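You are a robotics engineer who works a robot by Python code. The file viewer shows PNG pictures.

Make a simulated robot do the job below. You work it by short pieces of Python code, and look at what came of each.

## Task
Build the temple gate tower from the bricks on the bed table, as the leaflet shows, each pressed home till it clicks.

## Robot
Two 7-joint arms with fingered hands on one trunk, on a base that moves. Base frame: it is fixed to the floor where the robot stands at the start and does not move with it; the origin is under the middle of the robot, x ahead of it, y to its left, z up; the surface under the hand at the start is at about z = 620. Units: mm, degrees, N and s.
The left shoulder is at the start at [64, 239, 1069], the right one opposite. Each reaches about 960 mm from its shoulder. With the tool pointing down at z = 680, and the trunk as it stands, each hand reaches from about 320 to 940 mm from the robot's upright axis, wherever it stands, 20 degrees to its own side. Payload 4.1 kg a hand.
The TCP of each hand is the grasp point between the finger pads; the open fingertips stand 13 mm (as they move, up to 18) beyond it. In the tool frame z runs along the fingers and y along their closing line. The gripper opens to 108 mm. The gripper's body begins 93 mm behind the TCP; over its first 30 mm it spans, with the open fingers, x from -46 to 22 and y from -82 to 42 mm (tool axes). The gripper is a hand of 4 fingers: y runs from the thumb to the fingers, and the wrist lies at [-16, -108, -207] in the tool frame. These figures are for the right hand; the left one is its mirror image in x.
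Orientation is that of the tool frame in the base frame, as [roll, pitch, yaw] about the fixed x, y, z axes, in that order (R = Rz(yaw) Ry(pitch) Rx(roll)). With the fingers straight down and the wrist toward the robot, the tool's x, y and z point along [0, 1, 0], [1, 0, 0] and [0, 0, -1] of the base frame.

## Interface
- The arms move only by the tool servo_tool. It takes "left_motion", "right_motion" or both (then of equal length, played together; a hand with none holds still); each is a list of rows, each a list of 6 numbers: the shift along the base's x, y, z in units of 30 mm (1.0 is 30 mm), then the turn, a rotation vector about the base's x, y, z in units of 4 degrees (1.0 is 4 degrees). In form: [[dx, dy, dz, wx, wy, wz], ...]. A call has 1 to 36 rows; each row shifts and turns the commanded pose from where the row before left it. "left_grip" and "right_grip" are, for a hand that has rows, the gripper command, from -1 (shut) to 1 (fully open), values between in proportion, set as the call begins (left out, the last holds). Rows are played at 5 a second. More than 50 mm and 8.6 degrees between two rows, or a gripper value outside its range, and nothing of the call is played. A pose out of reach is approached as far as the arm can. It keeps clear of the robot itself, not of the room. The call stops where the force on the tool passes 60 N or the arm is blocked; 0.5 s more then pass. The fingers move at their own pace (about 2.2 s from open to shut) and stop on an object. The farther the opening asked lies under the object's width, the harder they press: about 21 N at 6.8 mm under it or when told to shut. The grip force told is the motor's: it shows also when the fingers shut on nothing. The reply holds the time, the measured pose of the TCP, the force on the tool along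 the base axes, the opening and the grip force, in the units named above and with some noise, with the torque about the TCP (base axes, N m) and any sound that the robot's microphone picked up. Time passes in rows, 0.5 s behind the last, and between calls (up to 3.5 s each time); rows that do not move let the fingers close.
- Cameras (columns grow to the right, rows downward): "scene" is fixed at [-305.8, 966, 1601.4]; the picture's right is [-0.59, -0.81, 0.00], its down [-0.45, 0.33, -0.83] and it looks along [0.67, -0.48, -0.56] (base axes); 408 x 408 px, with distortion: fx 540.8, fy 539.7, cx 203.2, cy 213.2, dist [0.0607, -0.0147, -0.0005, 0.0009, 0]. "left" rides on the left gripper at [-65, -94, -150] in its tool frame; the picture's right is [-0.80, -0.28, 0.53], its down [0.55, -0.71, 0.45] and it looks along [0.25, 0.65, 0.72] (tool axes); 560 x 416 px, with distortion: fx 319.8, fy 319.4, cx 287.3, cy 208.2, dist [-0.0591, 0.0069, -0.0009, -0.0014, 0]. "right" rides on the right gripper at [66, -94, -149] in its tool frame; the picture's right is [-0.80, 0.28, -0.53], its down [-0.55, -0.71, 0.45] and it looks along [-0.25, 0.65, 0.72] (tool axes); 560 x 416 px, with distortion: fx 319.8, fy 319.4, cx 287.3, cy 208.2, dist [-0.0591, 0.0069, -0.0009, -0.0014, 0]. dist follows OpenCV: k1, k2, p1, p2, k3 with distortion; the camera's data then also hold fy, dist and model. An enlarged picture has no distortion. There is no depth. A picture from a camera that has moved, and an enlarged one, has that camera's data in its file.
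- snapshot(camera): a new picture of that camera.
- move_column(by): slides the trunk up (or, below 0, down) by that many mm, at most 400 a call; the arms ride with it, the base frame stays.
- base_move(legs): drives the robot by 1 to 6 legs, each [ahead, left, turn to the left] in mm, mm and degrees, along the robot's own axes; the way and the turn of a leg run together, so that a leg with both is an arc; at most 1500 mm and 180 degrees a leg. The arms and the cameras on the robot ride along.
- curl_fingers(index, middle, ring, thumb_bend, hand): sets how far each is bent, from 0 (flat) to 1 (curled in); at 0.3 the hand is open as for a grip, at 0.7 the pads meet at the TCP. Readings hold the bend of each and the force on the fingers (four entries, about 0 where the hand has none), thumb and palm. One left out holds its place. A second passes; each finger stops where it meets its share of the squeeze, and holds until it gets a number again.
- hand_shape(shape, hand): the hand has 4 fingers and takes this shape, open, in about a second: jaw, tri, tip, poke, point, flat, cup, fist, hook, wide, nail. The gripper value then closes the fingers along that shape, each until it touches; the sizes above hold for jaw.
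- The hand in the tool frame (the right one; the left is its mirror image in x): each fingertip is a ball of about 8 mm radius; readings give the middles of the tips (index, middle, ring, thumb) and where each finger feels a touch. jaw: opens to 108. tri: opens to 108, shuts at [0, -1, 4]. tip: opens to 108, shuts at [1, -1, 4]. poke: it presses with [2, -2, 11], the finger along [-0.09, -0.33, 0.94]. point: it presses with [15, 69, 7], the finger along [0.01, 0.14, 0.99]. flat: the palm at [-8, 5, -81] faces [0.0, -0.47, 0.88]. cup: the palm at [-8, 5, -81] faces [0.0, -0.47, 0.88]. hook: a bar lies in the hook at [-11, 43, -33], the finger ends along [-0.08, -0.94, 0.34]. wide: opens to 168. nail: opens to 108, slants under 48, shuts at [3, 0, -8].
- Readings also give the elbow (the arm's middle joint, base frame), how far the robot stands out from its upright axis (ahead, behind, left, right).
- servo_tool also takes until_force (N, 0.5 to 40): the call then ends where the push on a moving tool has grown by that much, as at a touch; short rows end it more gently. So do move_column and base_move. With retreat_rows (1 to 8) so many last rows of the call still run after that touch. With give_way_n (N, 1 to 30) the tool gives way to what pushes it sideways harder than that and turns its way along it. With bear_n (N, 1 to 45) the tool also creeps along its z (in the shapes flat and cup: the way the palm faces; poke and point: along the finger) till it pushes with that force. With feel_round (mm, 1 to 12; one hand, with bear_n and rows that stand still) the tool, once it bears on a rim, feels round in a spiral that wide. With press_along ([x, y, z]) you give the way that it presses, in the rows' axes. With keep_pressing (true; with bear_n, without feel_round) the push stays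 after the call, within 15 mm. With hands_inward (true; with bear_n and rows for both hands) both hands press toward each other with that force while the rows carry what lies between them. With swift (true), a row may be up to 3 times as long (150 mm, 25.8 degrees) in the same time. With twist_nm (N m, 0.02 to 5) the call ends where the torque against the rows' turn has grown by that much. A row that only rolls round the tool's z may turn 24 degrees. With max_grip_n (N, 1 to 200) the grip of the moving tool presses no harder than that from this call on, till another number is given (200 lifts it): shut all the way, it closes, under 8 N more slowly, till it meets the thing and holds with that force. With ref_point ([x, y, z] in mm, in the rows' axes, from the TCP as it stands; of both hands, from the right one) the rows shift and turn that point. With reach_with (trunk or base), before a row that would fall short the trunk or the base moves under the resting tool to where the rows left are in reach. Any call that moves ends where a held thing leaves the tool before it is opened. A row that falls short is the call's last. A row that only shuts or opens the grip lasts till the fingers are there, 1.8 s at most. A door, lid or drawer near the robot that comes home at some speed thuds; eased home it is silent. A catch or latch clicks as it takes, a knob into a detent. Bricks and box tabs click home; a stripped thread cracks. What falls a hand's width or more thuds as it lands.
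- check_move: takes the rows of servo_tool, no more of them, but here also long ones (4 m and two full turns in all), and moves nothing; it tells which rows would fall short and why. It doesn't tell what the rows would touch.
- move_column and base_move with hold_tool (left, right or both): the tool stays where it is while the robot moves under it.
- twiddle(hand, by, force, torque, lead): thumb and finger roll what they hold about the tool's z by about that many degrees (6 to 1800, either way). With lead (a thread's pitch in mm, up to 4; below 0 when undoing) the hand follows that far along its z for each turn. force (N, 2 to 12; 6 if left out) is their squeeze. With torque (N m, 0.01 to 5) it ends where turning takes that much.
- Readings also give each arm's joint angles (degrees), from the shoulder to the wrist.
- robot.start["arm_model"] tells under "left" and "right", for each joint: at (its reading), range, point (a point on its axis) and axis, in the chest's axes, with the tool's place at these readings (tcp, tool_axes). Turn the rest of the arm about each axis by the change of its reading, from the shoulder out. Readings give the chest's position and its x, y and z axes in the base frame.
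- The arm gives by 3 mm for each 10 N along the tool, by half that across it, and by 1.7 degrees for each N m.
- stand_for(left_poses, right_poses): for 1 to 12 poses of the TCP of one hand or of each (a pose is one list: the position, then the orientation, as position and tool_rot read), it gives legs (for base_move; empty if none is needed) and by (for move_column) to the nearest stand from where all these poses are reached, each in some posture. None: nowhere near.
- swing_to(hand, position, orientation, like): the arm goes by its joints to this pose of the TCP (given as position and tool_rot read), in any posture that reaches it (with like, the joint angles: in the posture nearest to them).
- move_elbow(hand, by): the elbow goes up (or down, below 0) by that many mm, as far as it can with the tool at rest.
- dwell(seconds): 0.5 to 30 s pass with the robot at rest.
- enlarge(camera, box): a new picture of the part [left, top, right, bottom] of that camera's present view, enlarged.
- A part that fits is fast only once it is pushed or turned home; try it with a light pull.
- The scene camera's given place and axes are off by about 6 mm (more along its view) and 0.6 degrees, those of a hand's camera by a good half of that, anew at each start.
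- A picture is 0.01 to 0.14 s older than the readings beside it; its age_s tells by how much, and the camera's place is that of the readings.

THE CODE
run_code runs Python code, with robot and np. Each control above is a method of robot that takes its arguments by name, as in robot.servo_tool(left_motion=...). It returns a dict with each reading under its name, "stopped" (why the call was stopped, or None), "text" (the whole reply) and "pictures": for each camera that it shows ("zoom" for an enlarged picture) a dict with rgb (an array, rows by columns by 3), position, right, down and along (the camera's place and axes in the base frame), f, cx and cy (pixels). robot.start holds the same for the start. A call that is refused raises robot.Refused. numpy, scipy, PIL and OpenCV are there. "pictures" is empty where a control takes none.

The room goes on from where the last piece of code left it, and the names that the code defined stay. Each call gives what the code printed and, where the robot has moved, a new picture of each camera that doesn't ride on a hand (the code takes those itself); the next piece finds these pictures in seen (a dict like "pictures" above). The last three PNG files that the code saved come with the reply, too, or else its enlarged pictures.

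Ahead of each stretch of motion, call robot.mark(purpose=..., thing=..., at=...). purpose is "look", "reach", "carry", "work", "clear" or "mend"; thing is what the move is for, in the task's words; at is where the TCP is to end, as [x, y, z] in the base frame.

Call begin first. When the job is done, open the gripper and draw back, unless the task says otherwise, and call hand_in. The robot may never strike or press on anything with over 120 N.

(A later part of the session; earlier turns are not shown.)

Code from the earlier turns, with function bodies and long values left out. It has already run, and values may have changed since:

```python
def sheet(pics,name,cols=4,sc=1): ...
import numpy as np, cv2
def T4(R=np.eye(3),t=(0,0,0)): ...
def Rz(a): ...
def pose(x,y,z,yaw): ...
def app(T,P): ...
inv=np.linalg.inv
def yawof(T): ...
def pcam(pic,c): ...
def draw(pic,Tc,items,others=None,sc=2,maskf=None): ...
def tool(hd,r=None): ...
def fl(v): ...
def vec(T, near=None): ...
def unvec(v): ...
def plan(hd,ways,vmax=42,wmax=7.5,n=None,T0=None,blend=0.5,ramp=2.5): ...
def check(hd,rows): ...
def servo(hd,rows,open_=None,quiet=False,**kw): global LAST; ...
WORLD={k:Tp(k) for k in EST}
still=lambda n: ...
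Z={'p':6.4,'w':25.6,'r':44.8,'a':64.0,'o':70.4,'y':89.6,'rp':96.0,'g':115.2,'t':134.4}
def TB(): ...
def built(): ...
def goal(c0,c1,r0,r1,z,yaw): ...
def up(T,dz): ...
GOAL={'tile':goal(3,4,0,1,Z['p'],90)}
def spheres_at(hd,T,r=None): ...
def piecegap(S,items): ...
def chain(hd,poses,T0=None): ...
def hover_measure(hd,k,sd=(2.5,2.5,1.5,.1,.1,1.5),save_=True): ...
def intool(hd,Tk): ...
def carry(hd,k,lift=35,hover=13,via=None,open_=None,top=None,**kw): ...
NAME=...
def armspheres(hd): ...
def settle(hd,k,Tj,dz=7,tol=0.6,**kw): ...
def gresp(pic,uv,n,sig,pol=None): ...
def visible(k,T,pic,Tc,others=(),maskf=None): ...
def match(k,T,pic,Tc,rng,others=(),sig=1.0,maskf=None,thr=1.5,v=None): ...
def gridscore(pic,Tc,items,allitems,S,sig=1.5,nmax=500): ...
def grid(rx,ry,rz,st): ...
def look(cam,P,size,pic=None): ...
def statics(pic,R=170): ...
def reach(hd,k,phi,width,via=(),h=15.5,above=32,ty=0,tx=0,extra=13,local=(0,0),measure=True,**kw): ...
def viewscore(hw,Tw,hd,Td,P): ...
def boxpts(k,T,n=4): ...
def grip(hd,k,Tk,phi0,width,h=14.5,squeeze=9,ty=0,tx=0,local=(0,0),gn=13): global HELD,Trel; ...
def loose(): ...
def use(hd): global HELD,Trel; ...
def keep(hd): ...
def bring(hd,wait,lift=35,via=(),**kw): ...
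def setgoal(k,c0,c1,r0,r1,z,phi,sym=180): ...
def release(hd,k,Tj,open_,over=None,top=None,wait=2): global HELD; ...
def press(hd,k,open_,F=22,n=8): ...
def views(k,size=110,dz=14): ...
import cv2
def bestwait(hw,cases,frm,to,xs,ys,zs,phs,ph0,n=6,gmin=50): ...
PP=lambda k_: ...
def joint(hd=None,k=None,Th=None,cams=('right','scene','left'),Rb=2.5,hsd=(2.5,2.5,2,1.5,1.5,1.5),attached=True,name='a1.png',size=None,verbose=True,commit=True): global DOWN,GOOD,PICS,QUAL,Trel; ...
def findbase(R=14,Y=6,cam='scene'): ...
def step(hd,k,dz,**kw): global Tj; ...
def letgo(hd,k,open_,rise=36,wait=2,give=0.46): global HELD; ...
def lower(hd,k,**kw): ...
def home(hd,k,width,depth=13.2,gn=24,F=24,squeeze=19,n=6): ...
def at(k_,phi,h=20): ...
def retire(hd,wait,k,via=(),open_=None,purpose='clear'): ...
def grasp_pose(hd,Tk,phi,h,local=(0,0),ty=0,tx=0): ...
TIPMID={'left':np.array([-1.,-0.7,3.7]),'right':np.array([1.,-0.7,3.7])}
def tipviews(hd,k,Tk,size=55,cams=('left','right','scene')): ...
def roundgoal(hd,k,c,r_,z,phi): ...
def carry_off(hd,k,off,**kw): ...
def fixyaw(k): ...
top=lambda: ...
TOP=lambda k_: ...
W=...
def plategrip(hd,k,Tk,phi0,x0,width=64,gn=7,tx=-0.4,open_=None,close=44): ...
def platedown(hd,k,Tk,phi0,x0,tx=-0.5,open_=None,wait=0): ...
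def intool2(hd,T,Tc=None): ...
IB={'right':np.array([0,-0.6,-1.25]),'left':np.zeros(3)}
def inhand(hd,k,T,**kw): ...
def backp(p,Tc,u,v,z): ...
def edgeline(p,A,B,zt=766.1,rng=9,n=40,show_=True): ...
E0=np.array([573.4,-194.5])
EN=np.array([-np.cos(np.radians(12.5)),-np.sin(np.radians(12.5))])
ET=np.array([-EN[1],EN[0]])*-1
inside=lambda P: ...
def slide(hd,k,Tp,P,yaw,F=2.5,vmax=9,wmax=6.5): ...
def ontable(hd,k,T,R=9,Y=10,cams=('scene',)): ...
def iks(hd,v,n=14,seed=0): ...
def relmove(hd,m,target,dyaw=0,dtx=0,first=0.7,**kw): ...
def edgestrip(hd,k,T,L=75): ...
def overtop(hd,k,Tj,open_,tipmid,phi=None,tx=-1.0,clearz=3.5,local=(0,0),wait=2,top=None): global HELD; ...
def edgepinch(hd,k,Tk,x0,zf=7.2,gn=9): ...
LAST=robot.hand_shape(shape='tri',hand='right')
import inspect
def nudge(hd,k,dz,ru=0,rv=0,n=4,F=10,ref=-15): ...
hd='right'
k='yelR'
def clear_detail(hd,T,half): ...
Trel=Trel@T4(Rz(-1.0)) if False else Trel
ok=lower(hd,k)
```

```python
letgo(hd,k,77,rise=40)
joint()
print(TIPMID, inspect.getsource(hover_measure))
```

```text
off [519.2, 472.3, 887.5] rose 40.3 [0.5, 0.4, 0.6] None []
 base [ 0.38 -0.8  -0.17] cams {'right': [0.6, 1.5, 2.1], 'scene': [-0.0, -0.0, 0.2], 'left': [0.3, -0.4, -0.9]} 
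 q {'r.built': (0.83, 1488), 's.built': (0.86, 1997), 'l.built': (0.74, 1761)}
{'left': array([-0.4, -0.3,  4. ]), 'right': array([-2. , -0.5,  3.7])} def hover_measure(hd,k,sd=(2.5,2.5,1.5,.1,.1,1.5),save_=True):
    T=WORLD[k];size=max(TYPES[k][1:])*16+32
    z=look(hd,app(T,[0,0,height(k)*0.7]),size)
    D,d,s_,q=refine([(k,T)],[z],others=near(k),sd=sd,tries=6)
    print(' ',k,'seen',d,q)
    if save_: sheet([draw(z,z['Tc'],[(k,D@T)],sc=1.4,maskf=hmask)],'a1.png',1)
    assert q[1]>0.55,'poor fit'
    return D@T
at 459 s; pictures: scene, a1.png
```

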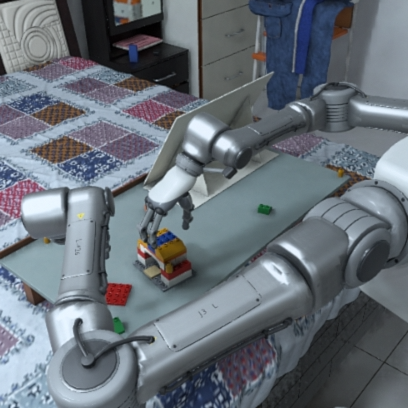

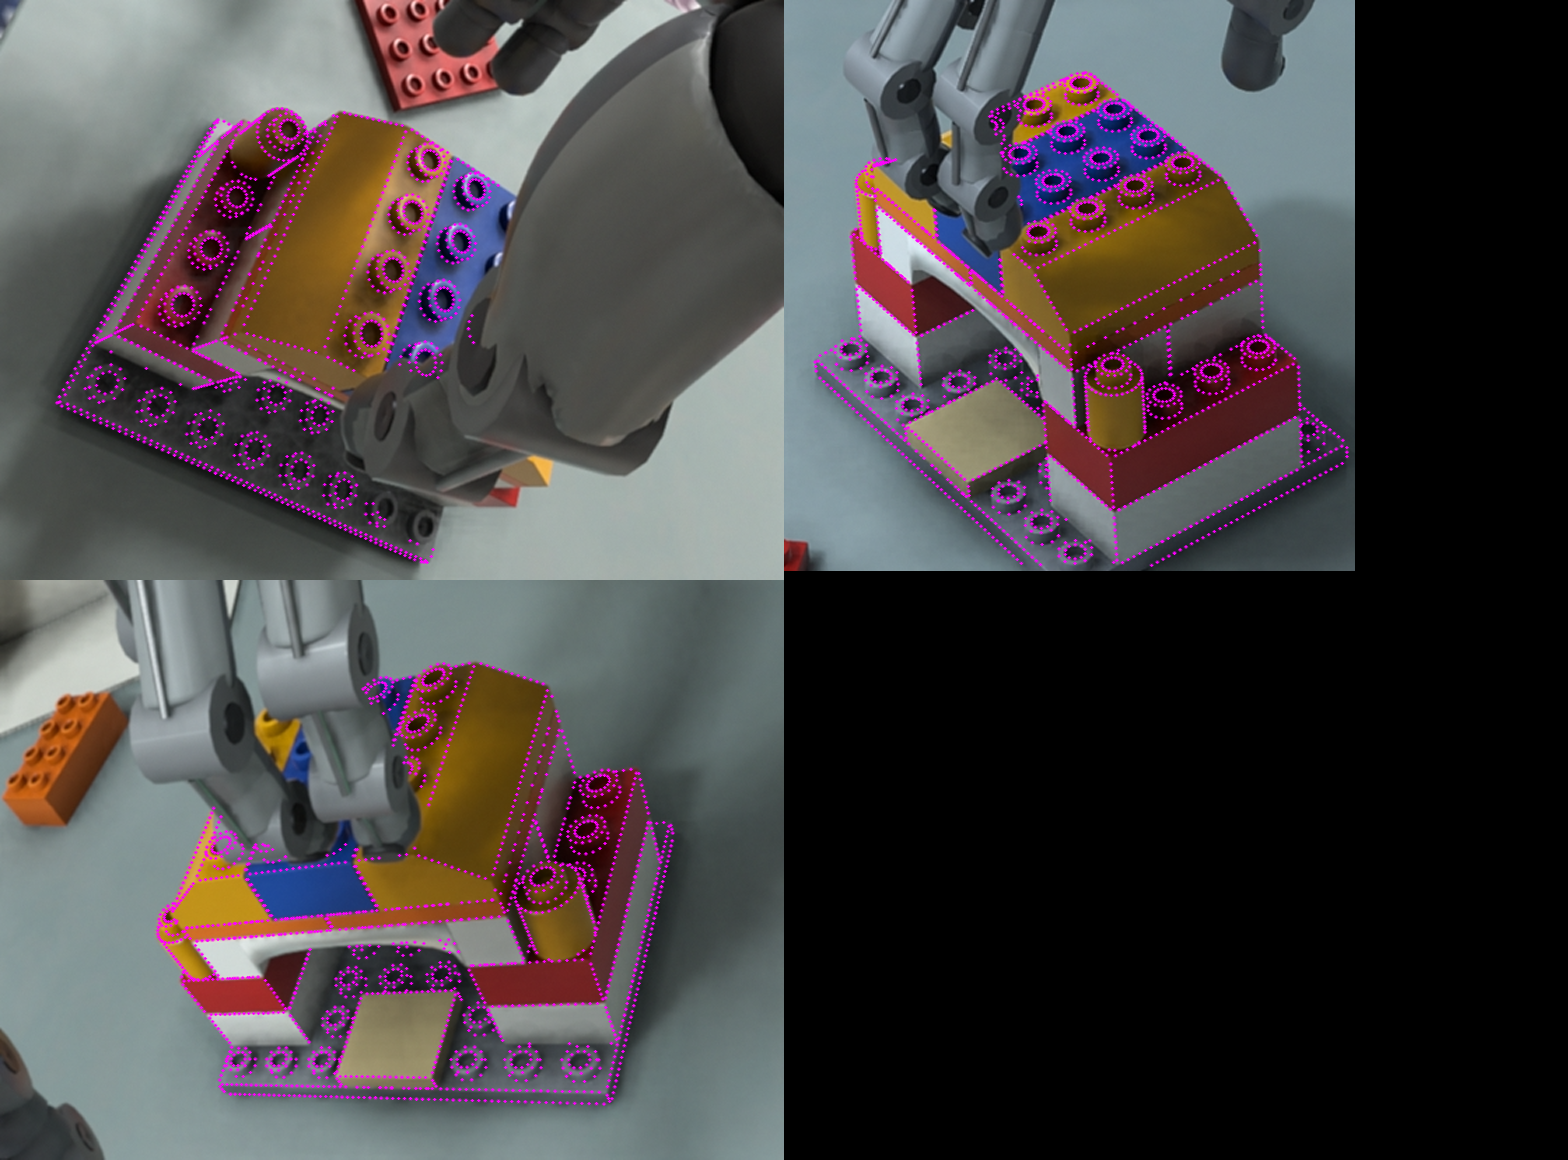

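```python
k='greenR'
g=grasp_pose(hd,WORLD[k],29.7,15.3,(-2.5,0))
robot.mark(purpose='reach',thing=NAME[k],at=fl(g[:3]))
LAST=robot.hand_shape(shape='tip',hand='right');print(LAST['stopped'],LAST['right_fingertips'],LAST['right_finger_gap'])
a=vec(tool(hd));a[1]-=40;a[2]+=4;a[3]-=6
via=[a,W(560,270,875,50)]
Tk=reach(hd,k,29.7,32,via=via,h=15.3,local=(-2.5,0),above=32,extra=15,quiet=True)
print(LAST['right_position'],LAST['right_tool_rot'],LAST['right_fingertips'],LAST['right_elbow'])
```

```text
None [[1.4, 60.9, 2.6], [-10.2, -3.5, -45.3], [-26.8, -8.2, -59.9], [-6.9, -61.2, 2.7]] 99.9
gaps: other hand 54 fingers (np.float64(17.6), 'blue') rows 12
  greenR seen [ 0.15  0.87  0.06 -0.1  -0.    0.07] (np.float64(3.9), 0.84, 193)
 in tool [-5.99 -1.56 49.68]
[590.9, 127.8, 813.6] [179.8, -0.2, 119.7] [[0.4, 31.4, 4.2], [-9.1, -4.5, -51.3], [-26.5, -7.5, -59.5], [-3.5, -32.3, 2.9]] [375.0, -263.4, 1003.0]
at 462 s; pictures: scene, a1.png
```

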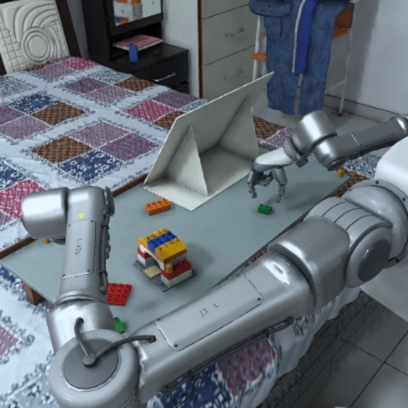

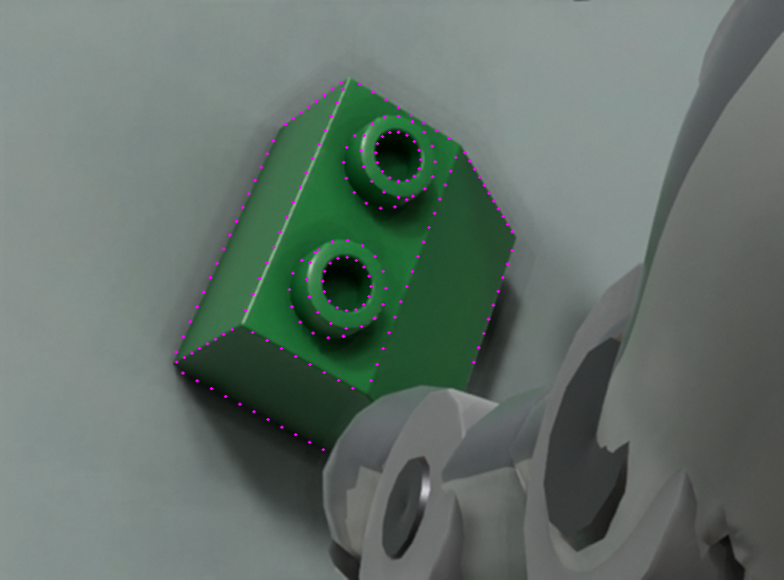

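```python
Th=grip(hd,k,Tk,29.7,32,h=15.3,local=(-2.0,0),gn=10)
Th,m,e=inhand(hd,k,Th)
M=intool2(hd,Th);M[:3,3]+=IB[hd];print(app(inv(M),np.array([t for t in LAST['right_touch'] if t is not None])).round(1))
Trel=inv(tool(hd))@Th;keep(hd)
```

```text
down [590.5, 123.2, 783.5] want [591.  125.8 782.9]
t 466.3 stopped: None | pos [590.4, 123.2, 783.4] rot [179.7, 0.3, 119.8] F [0.1, 0.5, -0.3] M [-0.03, 0.03, 0.02] gap 28.8 grip 10.0
   tips [[0.6, 21.0, 4.1], [-8.8, -3.4, -61.5], [-27.3, -6.4, -68.3], [-0.8, -21.0, 3.2]] ff [8.4, 0.0, 0.1, 0.1, 8.3, 0.1] q [50.6, 49.0, -69.6, 122.7, 31.5, -66.0, 58.8] elbow [369.4, -258.4, 982.8]
   >> left_mean force: [-0.1, 0.03, 0.16]
   >> right_mean force: [0.12, 0.05, 0.08]
   >> right_touch: [[0.9, 15.8, 3.6], -, -, [-0.7, -16.3, 2.7]]
   >> right joints allow a turn about the tool's z of: [110.0, -230.0]
 held greenR [-0.04 -0.37  1.26 -0.2   0.34  0.59] (np.float64(3.92), 0.89, 170) in tool [-2.3   1.01 18.25]
 piece in hand [-1.2  -0.81 17.01] [-0.88 -0.13 -0.68] (0.91, 171)
[[ -1.9  16.4  13.7]
 [ -0.7 -15.7  14.1]]
at 466 s; pictures: scene, a1.png
```

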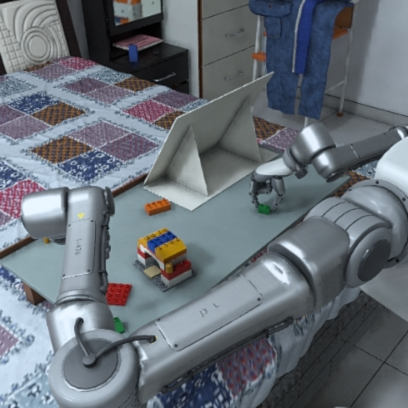

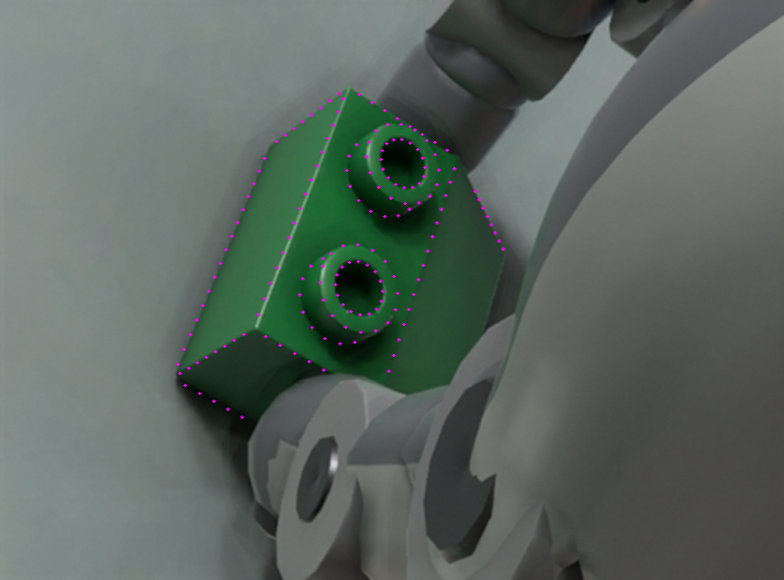

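```python
GOAL['rplate']=goal(2,5,1,4,Z['y'],0)
T1=unvec(W(*app(TB()@GOAL['rplate'],[-18,0,12]),-87));T2=unvec(W(*app(TB()@GOAL['rplate'],[0,0,26]),-87))
P=boxpts('rplate',up(TB()@GOAL['rplate'],4))
cases=[('left',T1,P),('left',T2,P)]
bestwait('right',cases,tool('right')[:3,3],np.array([565,475,880.]),range(480,600,20),range(240,360,20),(885,905,925),(5,15,26,40,55),40,n=8)
```

```text
(0.4, [0.91, 0.91], 260, 58, 407, 500, 320, 885, 15)
   (0.39, [0.91, 0.91], 273, 61, 418, 500, 320, 905, 15)
   (0.38, [0.94, 1.0], 273, 69, 435, 480, 320, 905, 5)
   (0.38, [0.94, 0.97], 299, 68, 449, 480, 320, 925, 15)
   (0.37, [0.94, 1.0], 281, 54, 447, 480, 340, 925, 5)
   (0.37, [0.94, 0.91], 285, 63, 435, 480, 320, 905, 15)
   (0.37, [0.88, 0.88], 286, 51, 424, 480, 320, 885, 26)
   (0.36, [0.94, 1.0], 287, 73, 449, 480, 320, 925, 5)
at 466 s; pictures: none, as the robot has not moved
```

```python
RWAIT=W(500,315,890,16)
bring('right',RWAIT,lift=40,quiet=True);print(LAST['right_position'],LAST['stopped'],LAST['right_grip_force'],LAST['right_elbow'])
Th,m,e=inhand('right','greenR',tool('right')@Trel);Trel=inv(tool('right'))@Th;keep('right')
hd='left';k='rplate';use(hd)
robot.mark(purpose='reach',thing=NAME[k],at=fl(WORLD[k][:3,3]+[0,0,12]))
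LAST=robot.hand_shape(shape='tip',hand='left');print(LAST['stopped'],LAST['left_fingertips'],LAST['left_finger_gap'])
Tk=reach(hd,k,-43.6,64,h=8,above=30,extra=14,quiet=True,vmax=30)
print(LAST['left_position'],LAST['left_tool_rot'],LAST['left_fingertips'],LAST['left_elbow'])
```

```text
gaps: other hand 258 fingers (np.float64(113.4), 'yelR') piece (np.float64(106.7), 'yelR')
[500.8, 318.0, 888.4] None 10.5 [463.2, -56.6, 1010.7]
 piece in hand [-1.18 -0.67 17.15] [-0.69 -0.2  -0.55] (0.89, 168)
None [[-0.5, 60.7, 3.0], [10.5, -4.6, -45.3], [27.0, -7.4, -59.6], [7.3, -61.1, 1.2]] 105.5
gaps: other hand 225 fingers (np.float64(31.8), 'rplate') rows 6
  rplate seen [ 0.07  0.18  1.09 -0.02  0.01 -0.13] (np.float64(3.98), 0.89, 806)
 in tool [ 2.69 -0.08 41.67]
[542.2, 608.9, 807.9] [-180.0, -0.1, 46.5] [[-0.3, 47.3, 4.0], [9.6, -4.3, -50.6], [27.0, -7.4, -59.6], [4.9, -47.5, 2.8]] [148.8, 806.9, 999.5]
at 471 s; pictures: scene, a1.png
```

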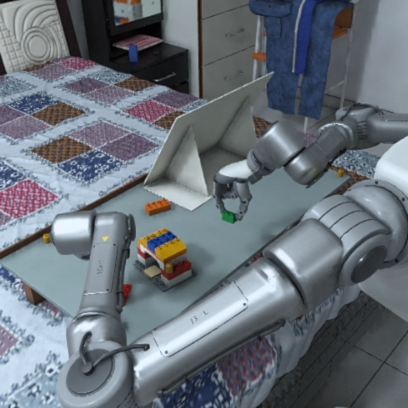

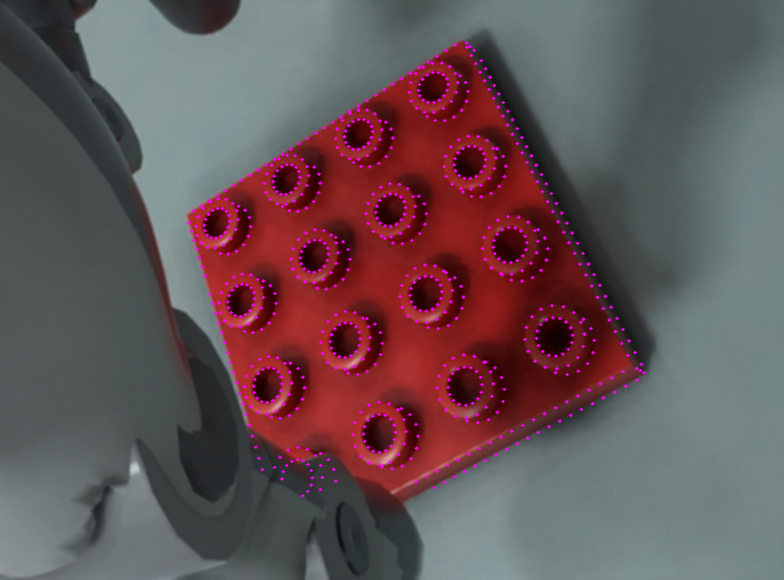

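```python
import linecache
names=sorted([n for n in linecache.cache if n.startswith('code')],key=lambda s:int(s[4:]))
m=intool2(hd,Tk)[:3,3]+IB[hd];print(m)
r=relmove(hd,m,[1.8,-0.3,12.0],until_force=2.5,quiet=True,vmax=8,open_=74,max_grip_n=4);print(r['left_position'],r['left_ft_force'],r['stopped'],r.get('left_touch'))
Tk=ontable(hd,k,Tk,R=4,Y=2.5,cams=())
print(LAST['left_fingertips'])
```

```text
[ 1.76  0.79 43.02]
[544.9, 608.6, 775.7] [-0.9, 0.6, 0.3] None None
 on table [544.4 610.9 766. ] 46.2 (0.85, 634) in hand [ 1.8  0.  11.5] inside 146.0
[[0.7, 45.1, 4.9], [9.6, -4.3, -50.6], [26.7, -6.3, -59.1], [5.4, -45.3, 3.2]]
at 473 s; pictures: scene, a1.png
```

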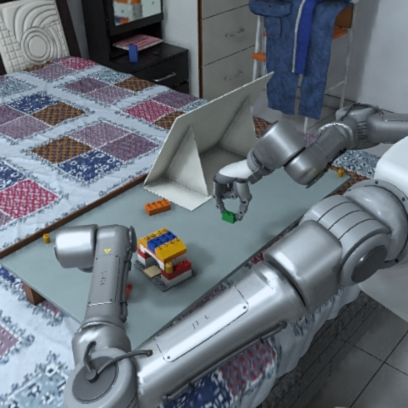

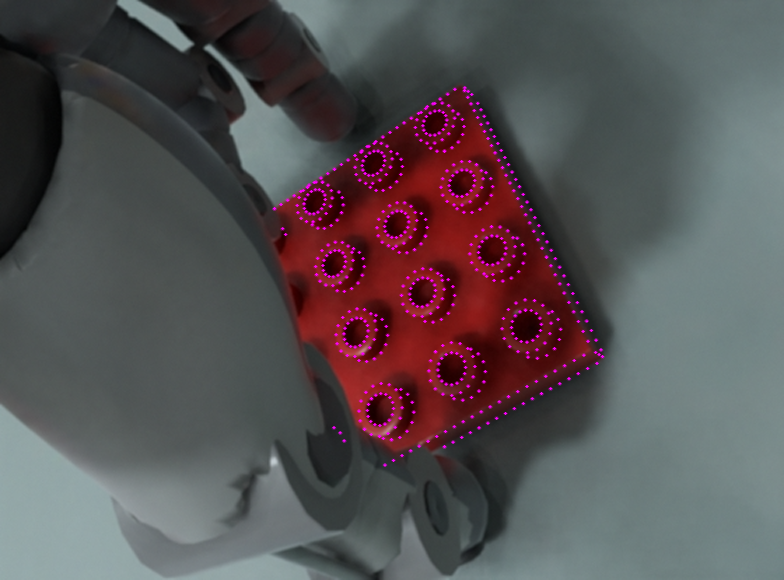

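```python
r=servo(hd,still(3),open_=57,max_grip_n=4,bear_n=4,press_along=[0,0,-1],quiet=True);print(r['left_ft_force'],r['left_grip_force'],r.get('left_touch'),r['stopped'],r['left_fingertips'],r['left_finger forces'])
Tk=ontable(hd,k,Tk,R=4,Y=2.5,cams=())
Trel=inv(tool(hd))@Tk
P1=E0+ET*783-EN*11;print(P1)
Tt=pose(P1[0],P1[1],Tk[2,3],12.5)@inv(pose(*Tk[:3,3],yawof(Tk)))@tool(hd);print(vec(Tt).round(1),chain(hd,[vec(Tt)]))
# table edge as the cameras see it
ims=[]
for c in ('left','right','scene'):
    p=look(c,np.array([*(E0+ET*783),766.1]),200)
    if p is None: continue
    im=draw(p,p['Tc'],[(k,Tk)],sc=1.4)
    for uv in pcam(p,app(inv(p['Tc']),[[*(E0+ET*s+EN*-1.2),766.1] for s in np.arange(680,930,8)])): cv2.circle(im,(int((uv[0]+.5)*1.4),int((uv[1]+.5)*1.4)),1,(255,255,0),-1)
    ims.append(im)
sheet(ims,'a2.png',2)
```

```text
[-0.4, -0.9, 4.8] 4.2 [[-1.8, 32.1, 9.2], None, None, [4.4, -33.4, 7.0]] None [[-0.2, 35.5, 3.5], [9.2, -4.0, -59.3], [26.6, -6.1, -67.4], [3.4, -37.0, 3.1]] [4.4, 0.0, 0.0, 0.0, 3.4, 0.0]
 on table [544.5 610.6 766.3] 46.2 (0.85, 592) in hand [ 1.3 -0.2 11.6] inside 146.0
[414.67 572.32]
[414.1 570.7 776.5 -77.2   0.1  -0.1] every row is in reach
at 475 s; pictures: scene, a1.png, a2.png
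```

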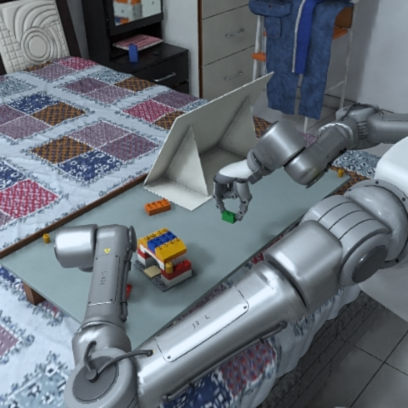

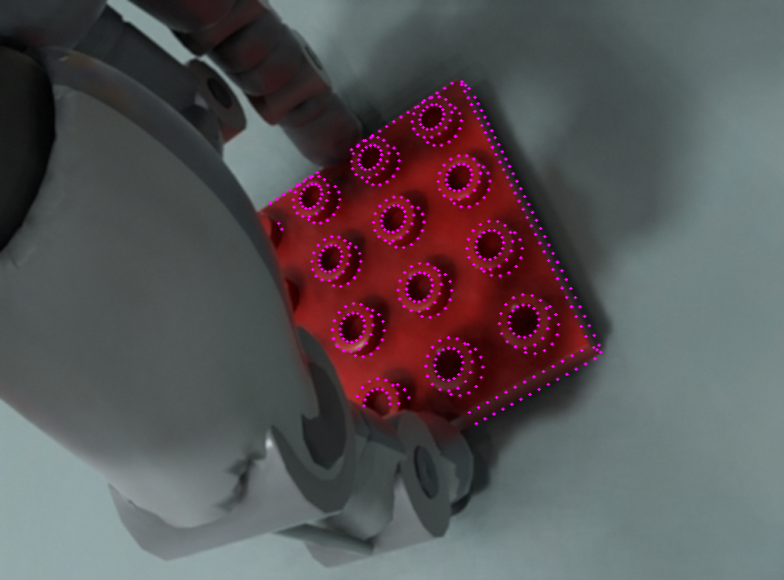

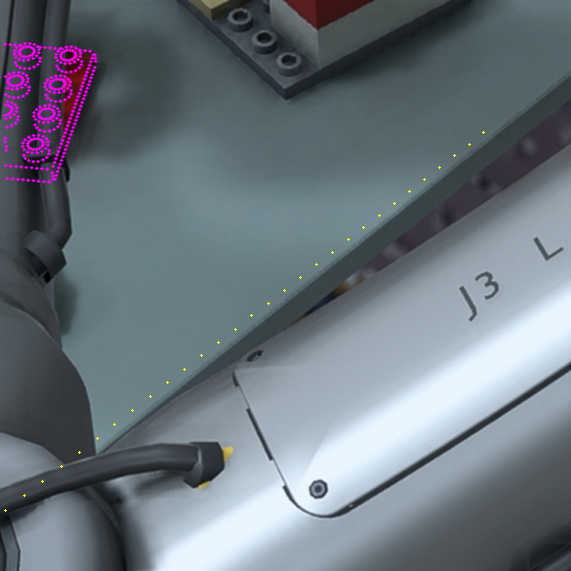

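```python
P1=E0+ET*783-EN*6.5
robot.mark(purpose='carry',thing=NAME[k],at=fl([*P1,777]))
r=slide(hd,k,Tk,P1,12.5,F=4,vmax=10,wmax=4)
Tk=ontable(hd,k,tool(hd)@Trel,R=10,Y=20,cams=());import shutil;shutil.copy('a1.png','a2.png');edgestrip(hd,k,Tk)
```

```text
17 rows (np.float64(2.8), 'greenL') 347
Traceback (most recent call last):
  File "code219", line 3, in <module>
    r=slide(hd,k,Tk,P1,12.5,F=4,vmax=10,wmax=4)
  File "code154", line 9, in slide
    g=min(piecegap(spheres_at(hd,T),[a for a in loose()+built() if a[0]!=k]) for T in Ts);c=min(clear(hd,T,40) for T in Ts);print(len(rows),'rows',g,round(c));assert g[0]>8 and c>5
                                                                                                                                                                      ^^^^^^^^^^^^^^
AssertionError
at 475 s; pictures: scene
```

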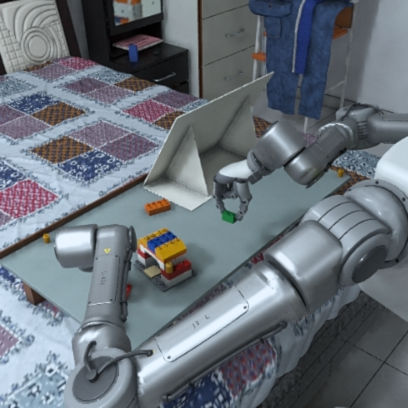

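```python
def toolat(P,yaw): return vec(pose(P[0],P[1],Tk[2,3],yaw)@inv(pose(*Tk[:3,3],yawof(Tk)))@tool(hd))
others=[a for a in loose()+built() if a[0]!=k];print([a[0] for a in others])
S0=spheres_at(hd,tool(hd));Sl=np.c_[app(inv(tool(hd)),S0[:,:3]),S0[:,3]];Sl=Sl[Sl[:,2]>-70]
Pp=boxpts(k,Trel,7);near_=[a for a in others if np.linalg.norm(a[1][:2,3]-[470,590])<160]
res=[]
for s in (755,765,775):
    P1=E0+ET*s-EN*6.5
    for vx in (480,500):
        for vy in (575,582,589):
            for vyaw in (15,25,35):
                ways=[toolat((vx,vy),vyaw),toolat(P1,12.5)];rows,Ts=plan(hd,ways,vmax=10,wmax=4)
                g1=min(piecegap(np.c_[app(T,Sl[:,:3]),Sl[:,3]],near_) for T in Ts);g2=min(piecegap(np.c_[app(T,Pp),np.zeros(len(Pp))],near_) for T in Ts)
                res.append((min(g1[0],g2[0]),g1,g2,s,vx,vy,vyaw,len(rows)))
for a in sorted(res,key=lambda a:-a[0])[:6]: print(a)
```

```text
['greenL', 'goldC', 'orange', 'goldD', 'base', 'tile', 'whiteR', 'whiteL', 'redL', 'redR', 'archA', 'archB', 'goldA', 'goldB', 'oplA', 'oplB', 'yelL', 'blue', 'yelR']
(np.float64(9.1), (np.float64(9.1), 'base'), (np.float64(24.7), 'base'), 775, 500, 589, 35, 17)
(np.float64(8.7), (np.float64(8.7), 'base'), (np.float64(29.5), 'base'), 775, 500, 589, 15, 19)
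(np.float64(8.4), (np.float64(8.4), 'base'), (np.float64(29.2), 'base'), 775, 480, 582, 15, 18)
(np.float64(8.3), (np.float64(8.3), 'base'), (np.float64(23.3), 'base'), 775, 480, 582, 35, 17)
(np.float64(8.1), (np.float64(8.1), 'base'), (np.float64(26.0), 'base'), 775, 480, 582, 25, 17)
(np.float64(8.1), (np.float64(8.1), 'base'), (np.float64(27.2), 'base'), 775, 500, 589, 25, 17)
at 475 s; pictures: none, as the robot has not moved
```

```python
res=[]
for s in (770,776,782):
    P1=E0+ET*s-EN*6.5
    for vx in (460,475,490):
        for vy in (577,581,585,589,593):
            for vyaw in (20,30):
                ways=[toolat((vx,vy),vyaw),toolat(P1,12.5)];rows,Ts=plan(hd,ways,vmax=10,wmax=4)
                g1=min(piecegap(np.c_[app(T,Sl[:,:3]),Sl[:,3]],near_) for T in Ts)
                res.append((g1[0],g1,s,vx,vy,vyaw,len(rows)))
res.sort(key=lambda a:-a[0]);print(res[:4])
_,g1,s,vx,vy,vyaw,_=res[0];P1=E0+ET*s-EN*6.5;ways=[toolat((vx,vy),vyaw),toolat(P1,12.5)];rows,Ts=plan(hd,ways,vmax=10,wmax=4)
g2=min(piecegap(np.c_[app(T,Pp),np.zeros(len(Pp))],near_) for T in Ts);print(g2);t_=check(hd,rows);assert 'every row is in reach' in t_ and g1[0]>8.5 and g2[0]>12
robot.mark(purpose='carry',thing=NAME[k],at=fl([*P1,777]))
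r=servo(hd,rows,bear_n=4,press_along=[0,0,-1])
Tk=ontable(hd,k,tool(hd)@Trel,R=10,Y=20,cams=());import shutil;shutil.copy('a1.png','a2.png');edgestrip(hd,k,Tk)
```

```text
[(np.float64(8.6), (np.float64(8.6), 'base'), 776, 490, 585, 30, 17), (np.float64(8.6), (np.float64(8.6), 'greenL'), 782, 490, 585, 30, 17), (np.float64(8.5), (np.float64(8.5), 'base'), 782, 475, 577, 30, 17), (np.float64(8.4), (np.float64(8.4), 'greenL'), 776, 475, 581, 30, 17)]
(np.float64(25.0), 'base')
t 479.0 stopped: None | pos [411.7, 563.9, 777.1] rot [-180.0, -0.2, 12.8] F [1.6, 1.0, 2.5] M [-0.02, 0.0, -0.01] gap 59.2 grip 3.8
   tips [[-0.4, 35.1, 5.6], [10.0, -3.0, -59.2], [26.8, -5.3, -67.8], [3.4, -37.0, 3.1]] ff [3.2, 0.0, 0.1, 0.0, 3.0, 0.1] q [-4.6, 76.9, -9.0, 131.7, 95.3, -59.7, -43.0] elbow [90.8, 821.1, 1030.8]
   >> left_touch: [[0.2, 30.5, 8.5], -, -, [4.0, -32.8, 7.1]]
   >> right_touch: [[1.0, 15.8, 3.8], -, -, [-1.0, -15.8, 2.6]]
   >> left joints allow a turn about the tool's z of: [180.0, -50.0]
 on table [413.1 565.5 766.1] 12.2 (0.9, 588) in hand [ 2.7 -0.4 12.1] inside 8.0
at 479 s; pictures: scene, a2.png, a1.png
```

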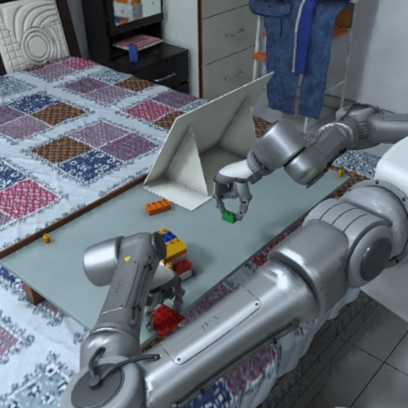

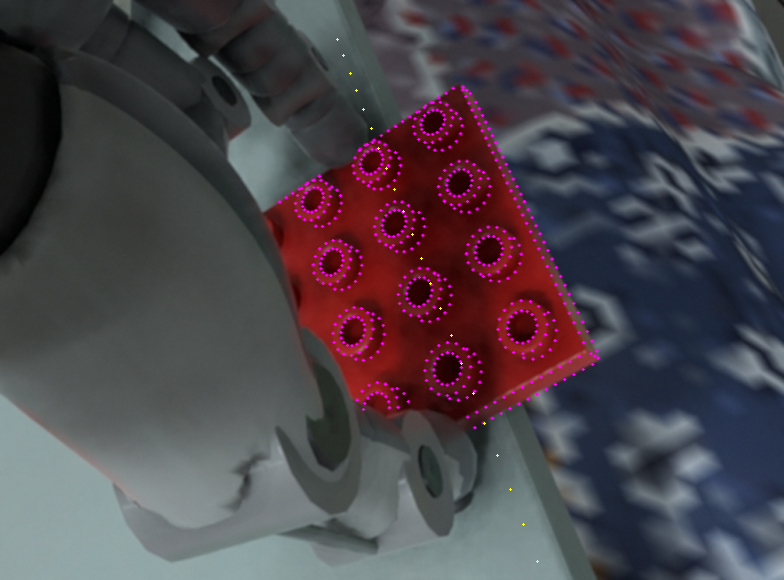

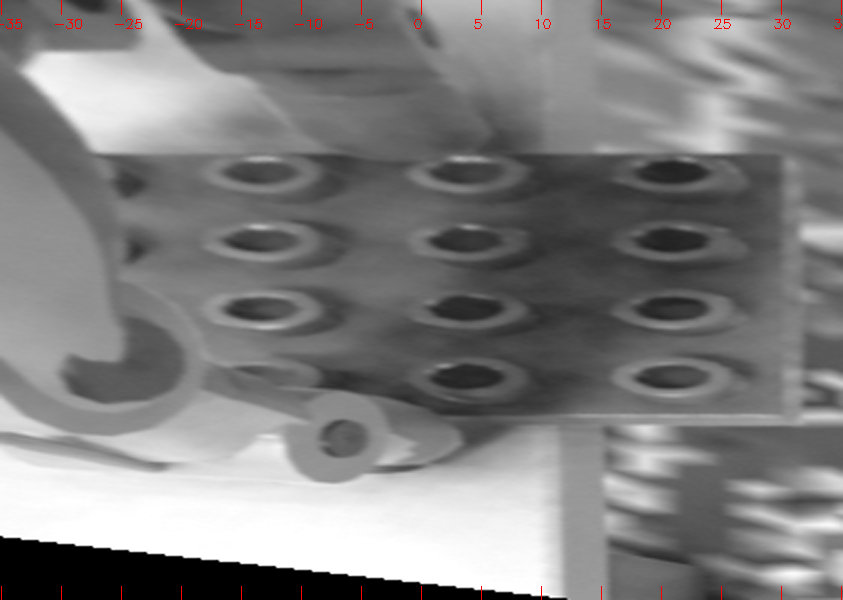

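```python
Trel=inv(tool(hd))@Tk
r=slide(hd,k,Tk,Tk[:2,3]+EN*4.2,yawof(Tk)+0.3,F=3,vmax=2,wmax=2)
Tk=ontable(hd,k,tool(hd)@Trel,R=4,Y=2.5,cams=());edgestrip(hd,k,Tk)
m=intool2(hd,Tk)[:3,3]+IB[hd]
```

```text
5 rows (np.float64(32.8), 'goldA') 406
t 480.5 stopped: None | pos [407.8, 562.7, 776.8] rot [-180.0, -0.1, 12.8] F [0.4, 0.0, 2.7] M [0.03, 0.02, -0.03] gap 59.7 grip 4.5
   tips [[-0.4, 35.1, 5.6], [10.0, -3.0, -59.2], [26.8, -5.3, -67.8], [3.4, -37.0, 3.1]] ff [2.9, 0.0, 0.0, 0.0, 3.5, 0.1] q [-5.5, 77.2, -8.6, 132.4, 95.2, -59.3, -42.8] elbow [91.8, 821.7, 1032.8]
   >> left_touch: [[-0.4, 29.4, 6.9], -, -, [3.9, -32.4, 6.7]]
   >> right_touch: [[1.4, 15.4, 4.6], -, -, [-1.5, -15.0, 3.1]]
   >> left joints allow a turn about the tool's z of: [180.0, -50.0]
 on table [408.3 563.5 765.9] 11.9 (0.89, 591) in hand [ 2.9 -0.4 12.4] inside 2.8
at 480 s; pictures: scene, a1.png
```

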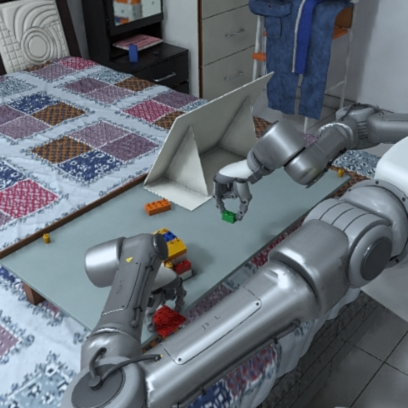

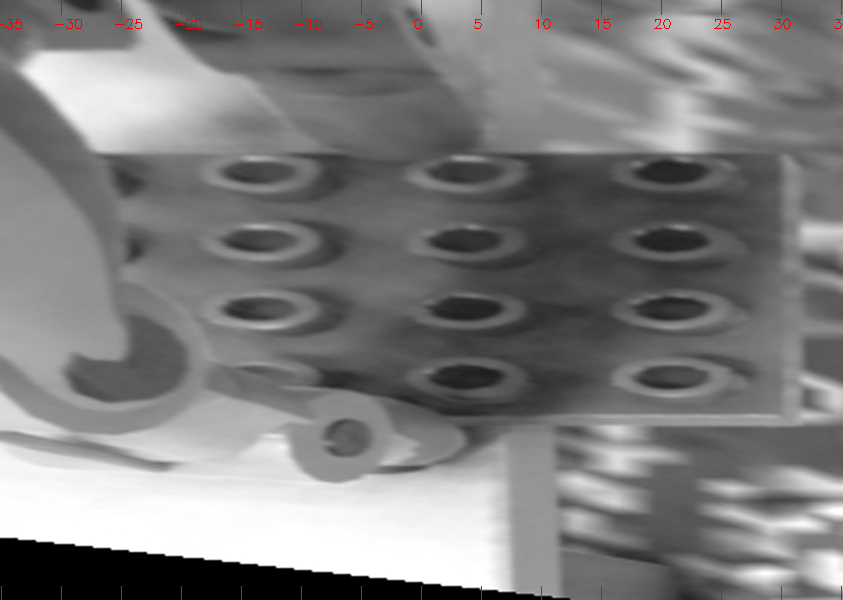

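```python
x0=19.8
xt=tool(hd)[:3,0];yt=tool(hd)[:3,1];dx=m[0]-x0;dy=m[1]+0.4
robot.mark(purpose='reach',thing=NAME[k],at=fl(tool(hd)[:3,3]+dx*xt-[0,0,5]))
rows=[[0,0,1.2/30,0,0,0],[0,0,1.0/30,0,0,0]]+[fl(np.r_[(xt*dx+yt*dy)*a/30,0,0,0]) for a in (0.3,0.4,0.3)]
r=servo(hd,rows,open_=74,quiet=True);print(r[hd+'_position'],r[hd+'_ft_force'],r['stopped'],r['left_fingertips']);assert r['stopped'] is None
Tk=ontable(hd,k,Tk,R=4,Y=2.5,cams=());m=intool2(hd,Tk)[:3,3]+IB[hd];assert abs(m[0]-x0)<2.5
r=relmove(hd,m,[x0,-0.4,7.4],vmax=2.5,until_force=2.5,quiet=True);print(r[hd+'_position'],r[hd+'_ft_force'],r['stopped'],r.get(hd+'_touch'))
Tk=ontable(hd,k,Tk,R=4,Y=2.5,cams=('scene',));m=intool2(hd,Tk)[:3,3]+IB[hd]
```

```text
[390.6, 558.0, 778.1] [-0.8, 1.7, 0.0] None [[-0.4, 44.7, 5.0], [9.9, -4.3, -51.5], [27.2, -7.7, -60.6], [5.7, -44.8, 2.8]]
 on table [407.2 563.2 765.7] 11.7 (0.87, 444) in hand [19.  -0.1 13.8] inside 1.7
[390.9, 560.2, 771.4] [-0.1, -0.4, 0.0] None None
 on table [407.7 562.6 765. ] 11.7 (0.84, 433) in hand [19.4  0.4  7.1] inside 2.1
at 484 s; pictures: scene, a1.png
```

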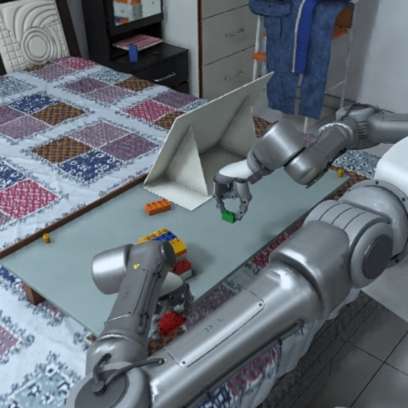

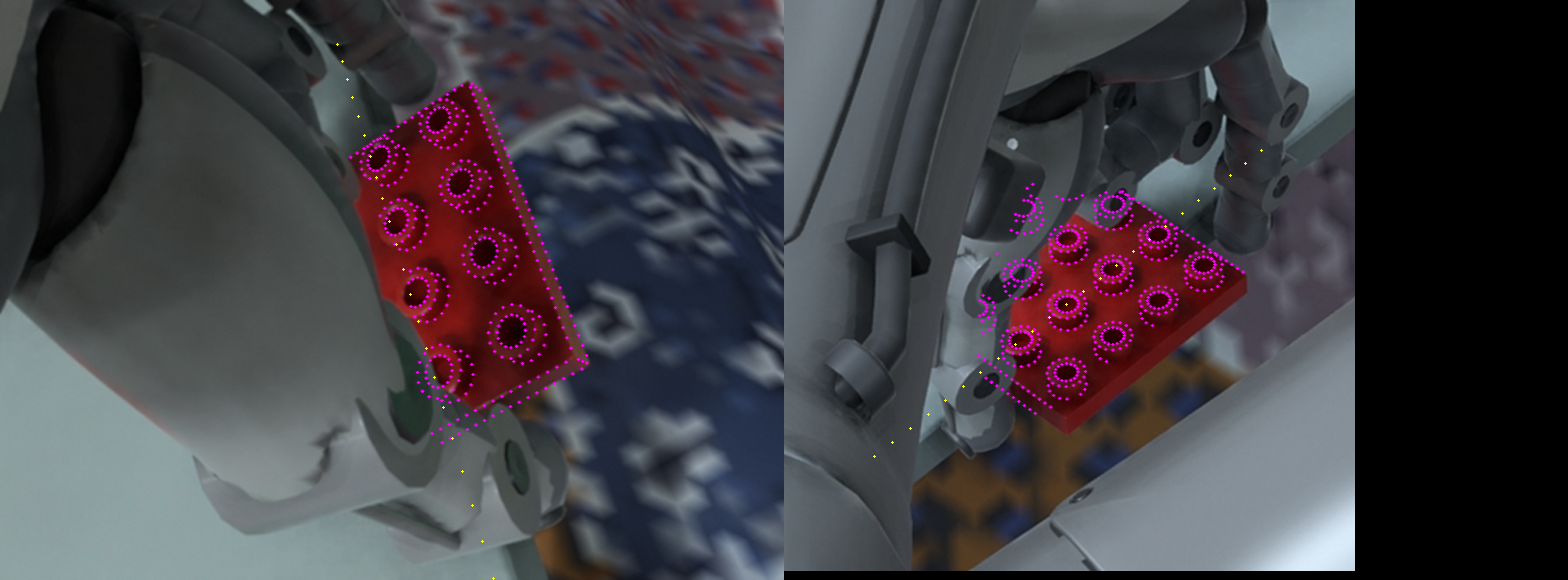

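```python
r=servo(hd,still(4),open_=50,max_grip_n=9)
Th,m,e=inhand(hd,k,Tk)
Trel=inv(tool(hd))@Th;HELD=k;keep(hd)
setgoal(k,2,5,1,4,Z['y'],-87,sym=90)
vt=vec(up(TB()@GOAL[k],18)@inv(Trel));print(vt.round(1))
```

```text
t 485.5 stopped: None | pos [390.9, 560.3, 771.4] rot [179.9, -0.1, 12.8] F [-0.7, -0.5, -0.9] M [0.01, 0.0, 0.01] gap 60.6 grip 9.2
   tips [[-0.4, 35.2, 5.1], [9.8, -4.6, -61.4], [28.0, -5.7, -69.7], [4.0, -39.0, 2.8]] ff [7.9, 0.0, 0.0, 0.1, 7.9, 0.0] q [-9.1, 77.7, -7.8, 134.8, 93.6, -57.5, -42.4] elbow [76.0, 820.6, 1033.6]
   >> left_mean force: [0.06, 0.03, 0.11]
   >> left_touch: [[-0.2, 31.4, 4.9], -, -, [4.6, -32.4, 3.0]]
   >> right_mean force: [-0.02, 0.17, 0.03]
   >> right_touch: [[1.4, 16.6, 3.6], -, -, [-1.3, -15.4, 3.3]]
   >> left joints allow a turn about the tool's z of: [170.0, -40.0]
 piece in hand [19.19  1.04  7.04] [-0.34 -0.5   1.39] (0.85, 412)
goal rplate hand heading -86.1 yaw 0
[534.5 474.9 880.  -86.1   0.4   0.1]
at 486 s; pictures: scene, a1.png
```

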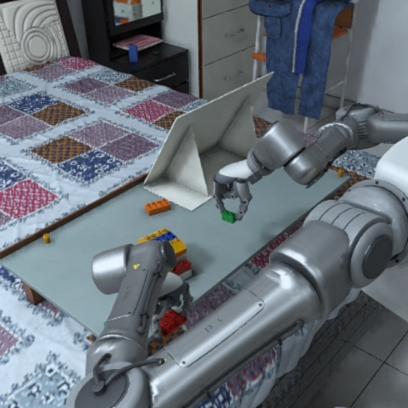

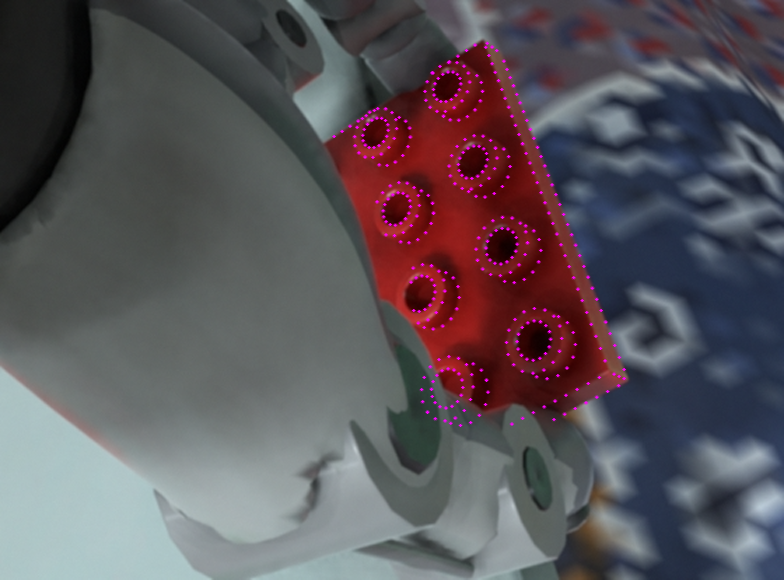

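```python
r=carry(hd,k,lift=40,hover=18,top=14,via=[W(440,520,885,-82)],quiet=True);print(r['t'],r['stopped'],r['left_grip_force'],r.get('left_touch'),r['left_joint angles'])
Th,m,e=inhand(hd,k,tool(hd)@Trel,sd=(1.5,1.5,1.5,4,4,1.5));Trel=inv(tool(hd))@Th
Tj=joint(hd,k)
if GOOD: keep(hd)
```

```text
gaps: other hand 64 fingers (np.float64(6.9), 'yelR') piece (np.float64(13.7), 'yelL') stand 229
488.0 None 9.4 [[-0.3, 31.1, 3.9], None, None, [4.0, -33.1, 2.7]] [34.1, 66.1, -23.9, 121.6, 100.2, -76.6, -34.1]
 piece in hand [18.76  0.52  6.99] [ 0.17 -2.61  1.24] (0.86, 403)
 in hand [-0.06 -0.   -0.02 -0.02  0.19  0.03] 0.88
 base [-0.15 -0.03  0.07] cams {'right': [-1.0, -0.6, 0.8], 'scene': [0.0, -0.0, 0.1], 'left': [1.0, -0.3, -0.7]} 
 q {'r.built': (0.81, 1999), 'r.held': (0.75, 1450), 's.built': (0.82, 787), 's.held': (0.86, 685), 'l.built': (0.8, 1922), 'l.held': (0.87, 790)}
ERR rplate [-0.23  0.79 19.25  0.74  1.81  0.5 ] sd [0.21 0.17 0.04 0.08 0.09 0.07]
at 488 s; pictures: scene, a1.png
```

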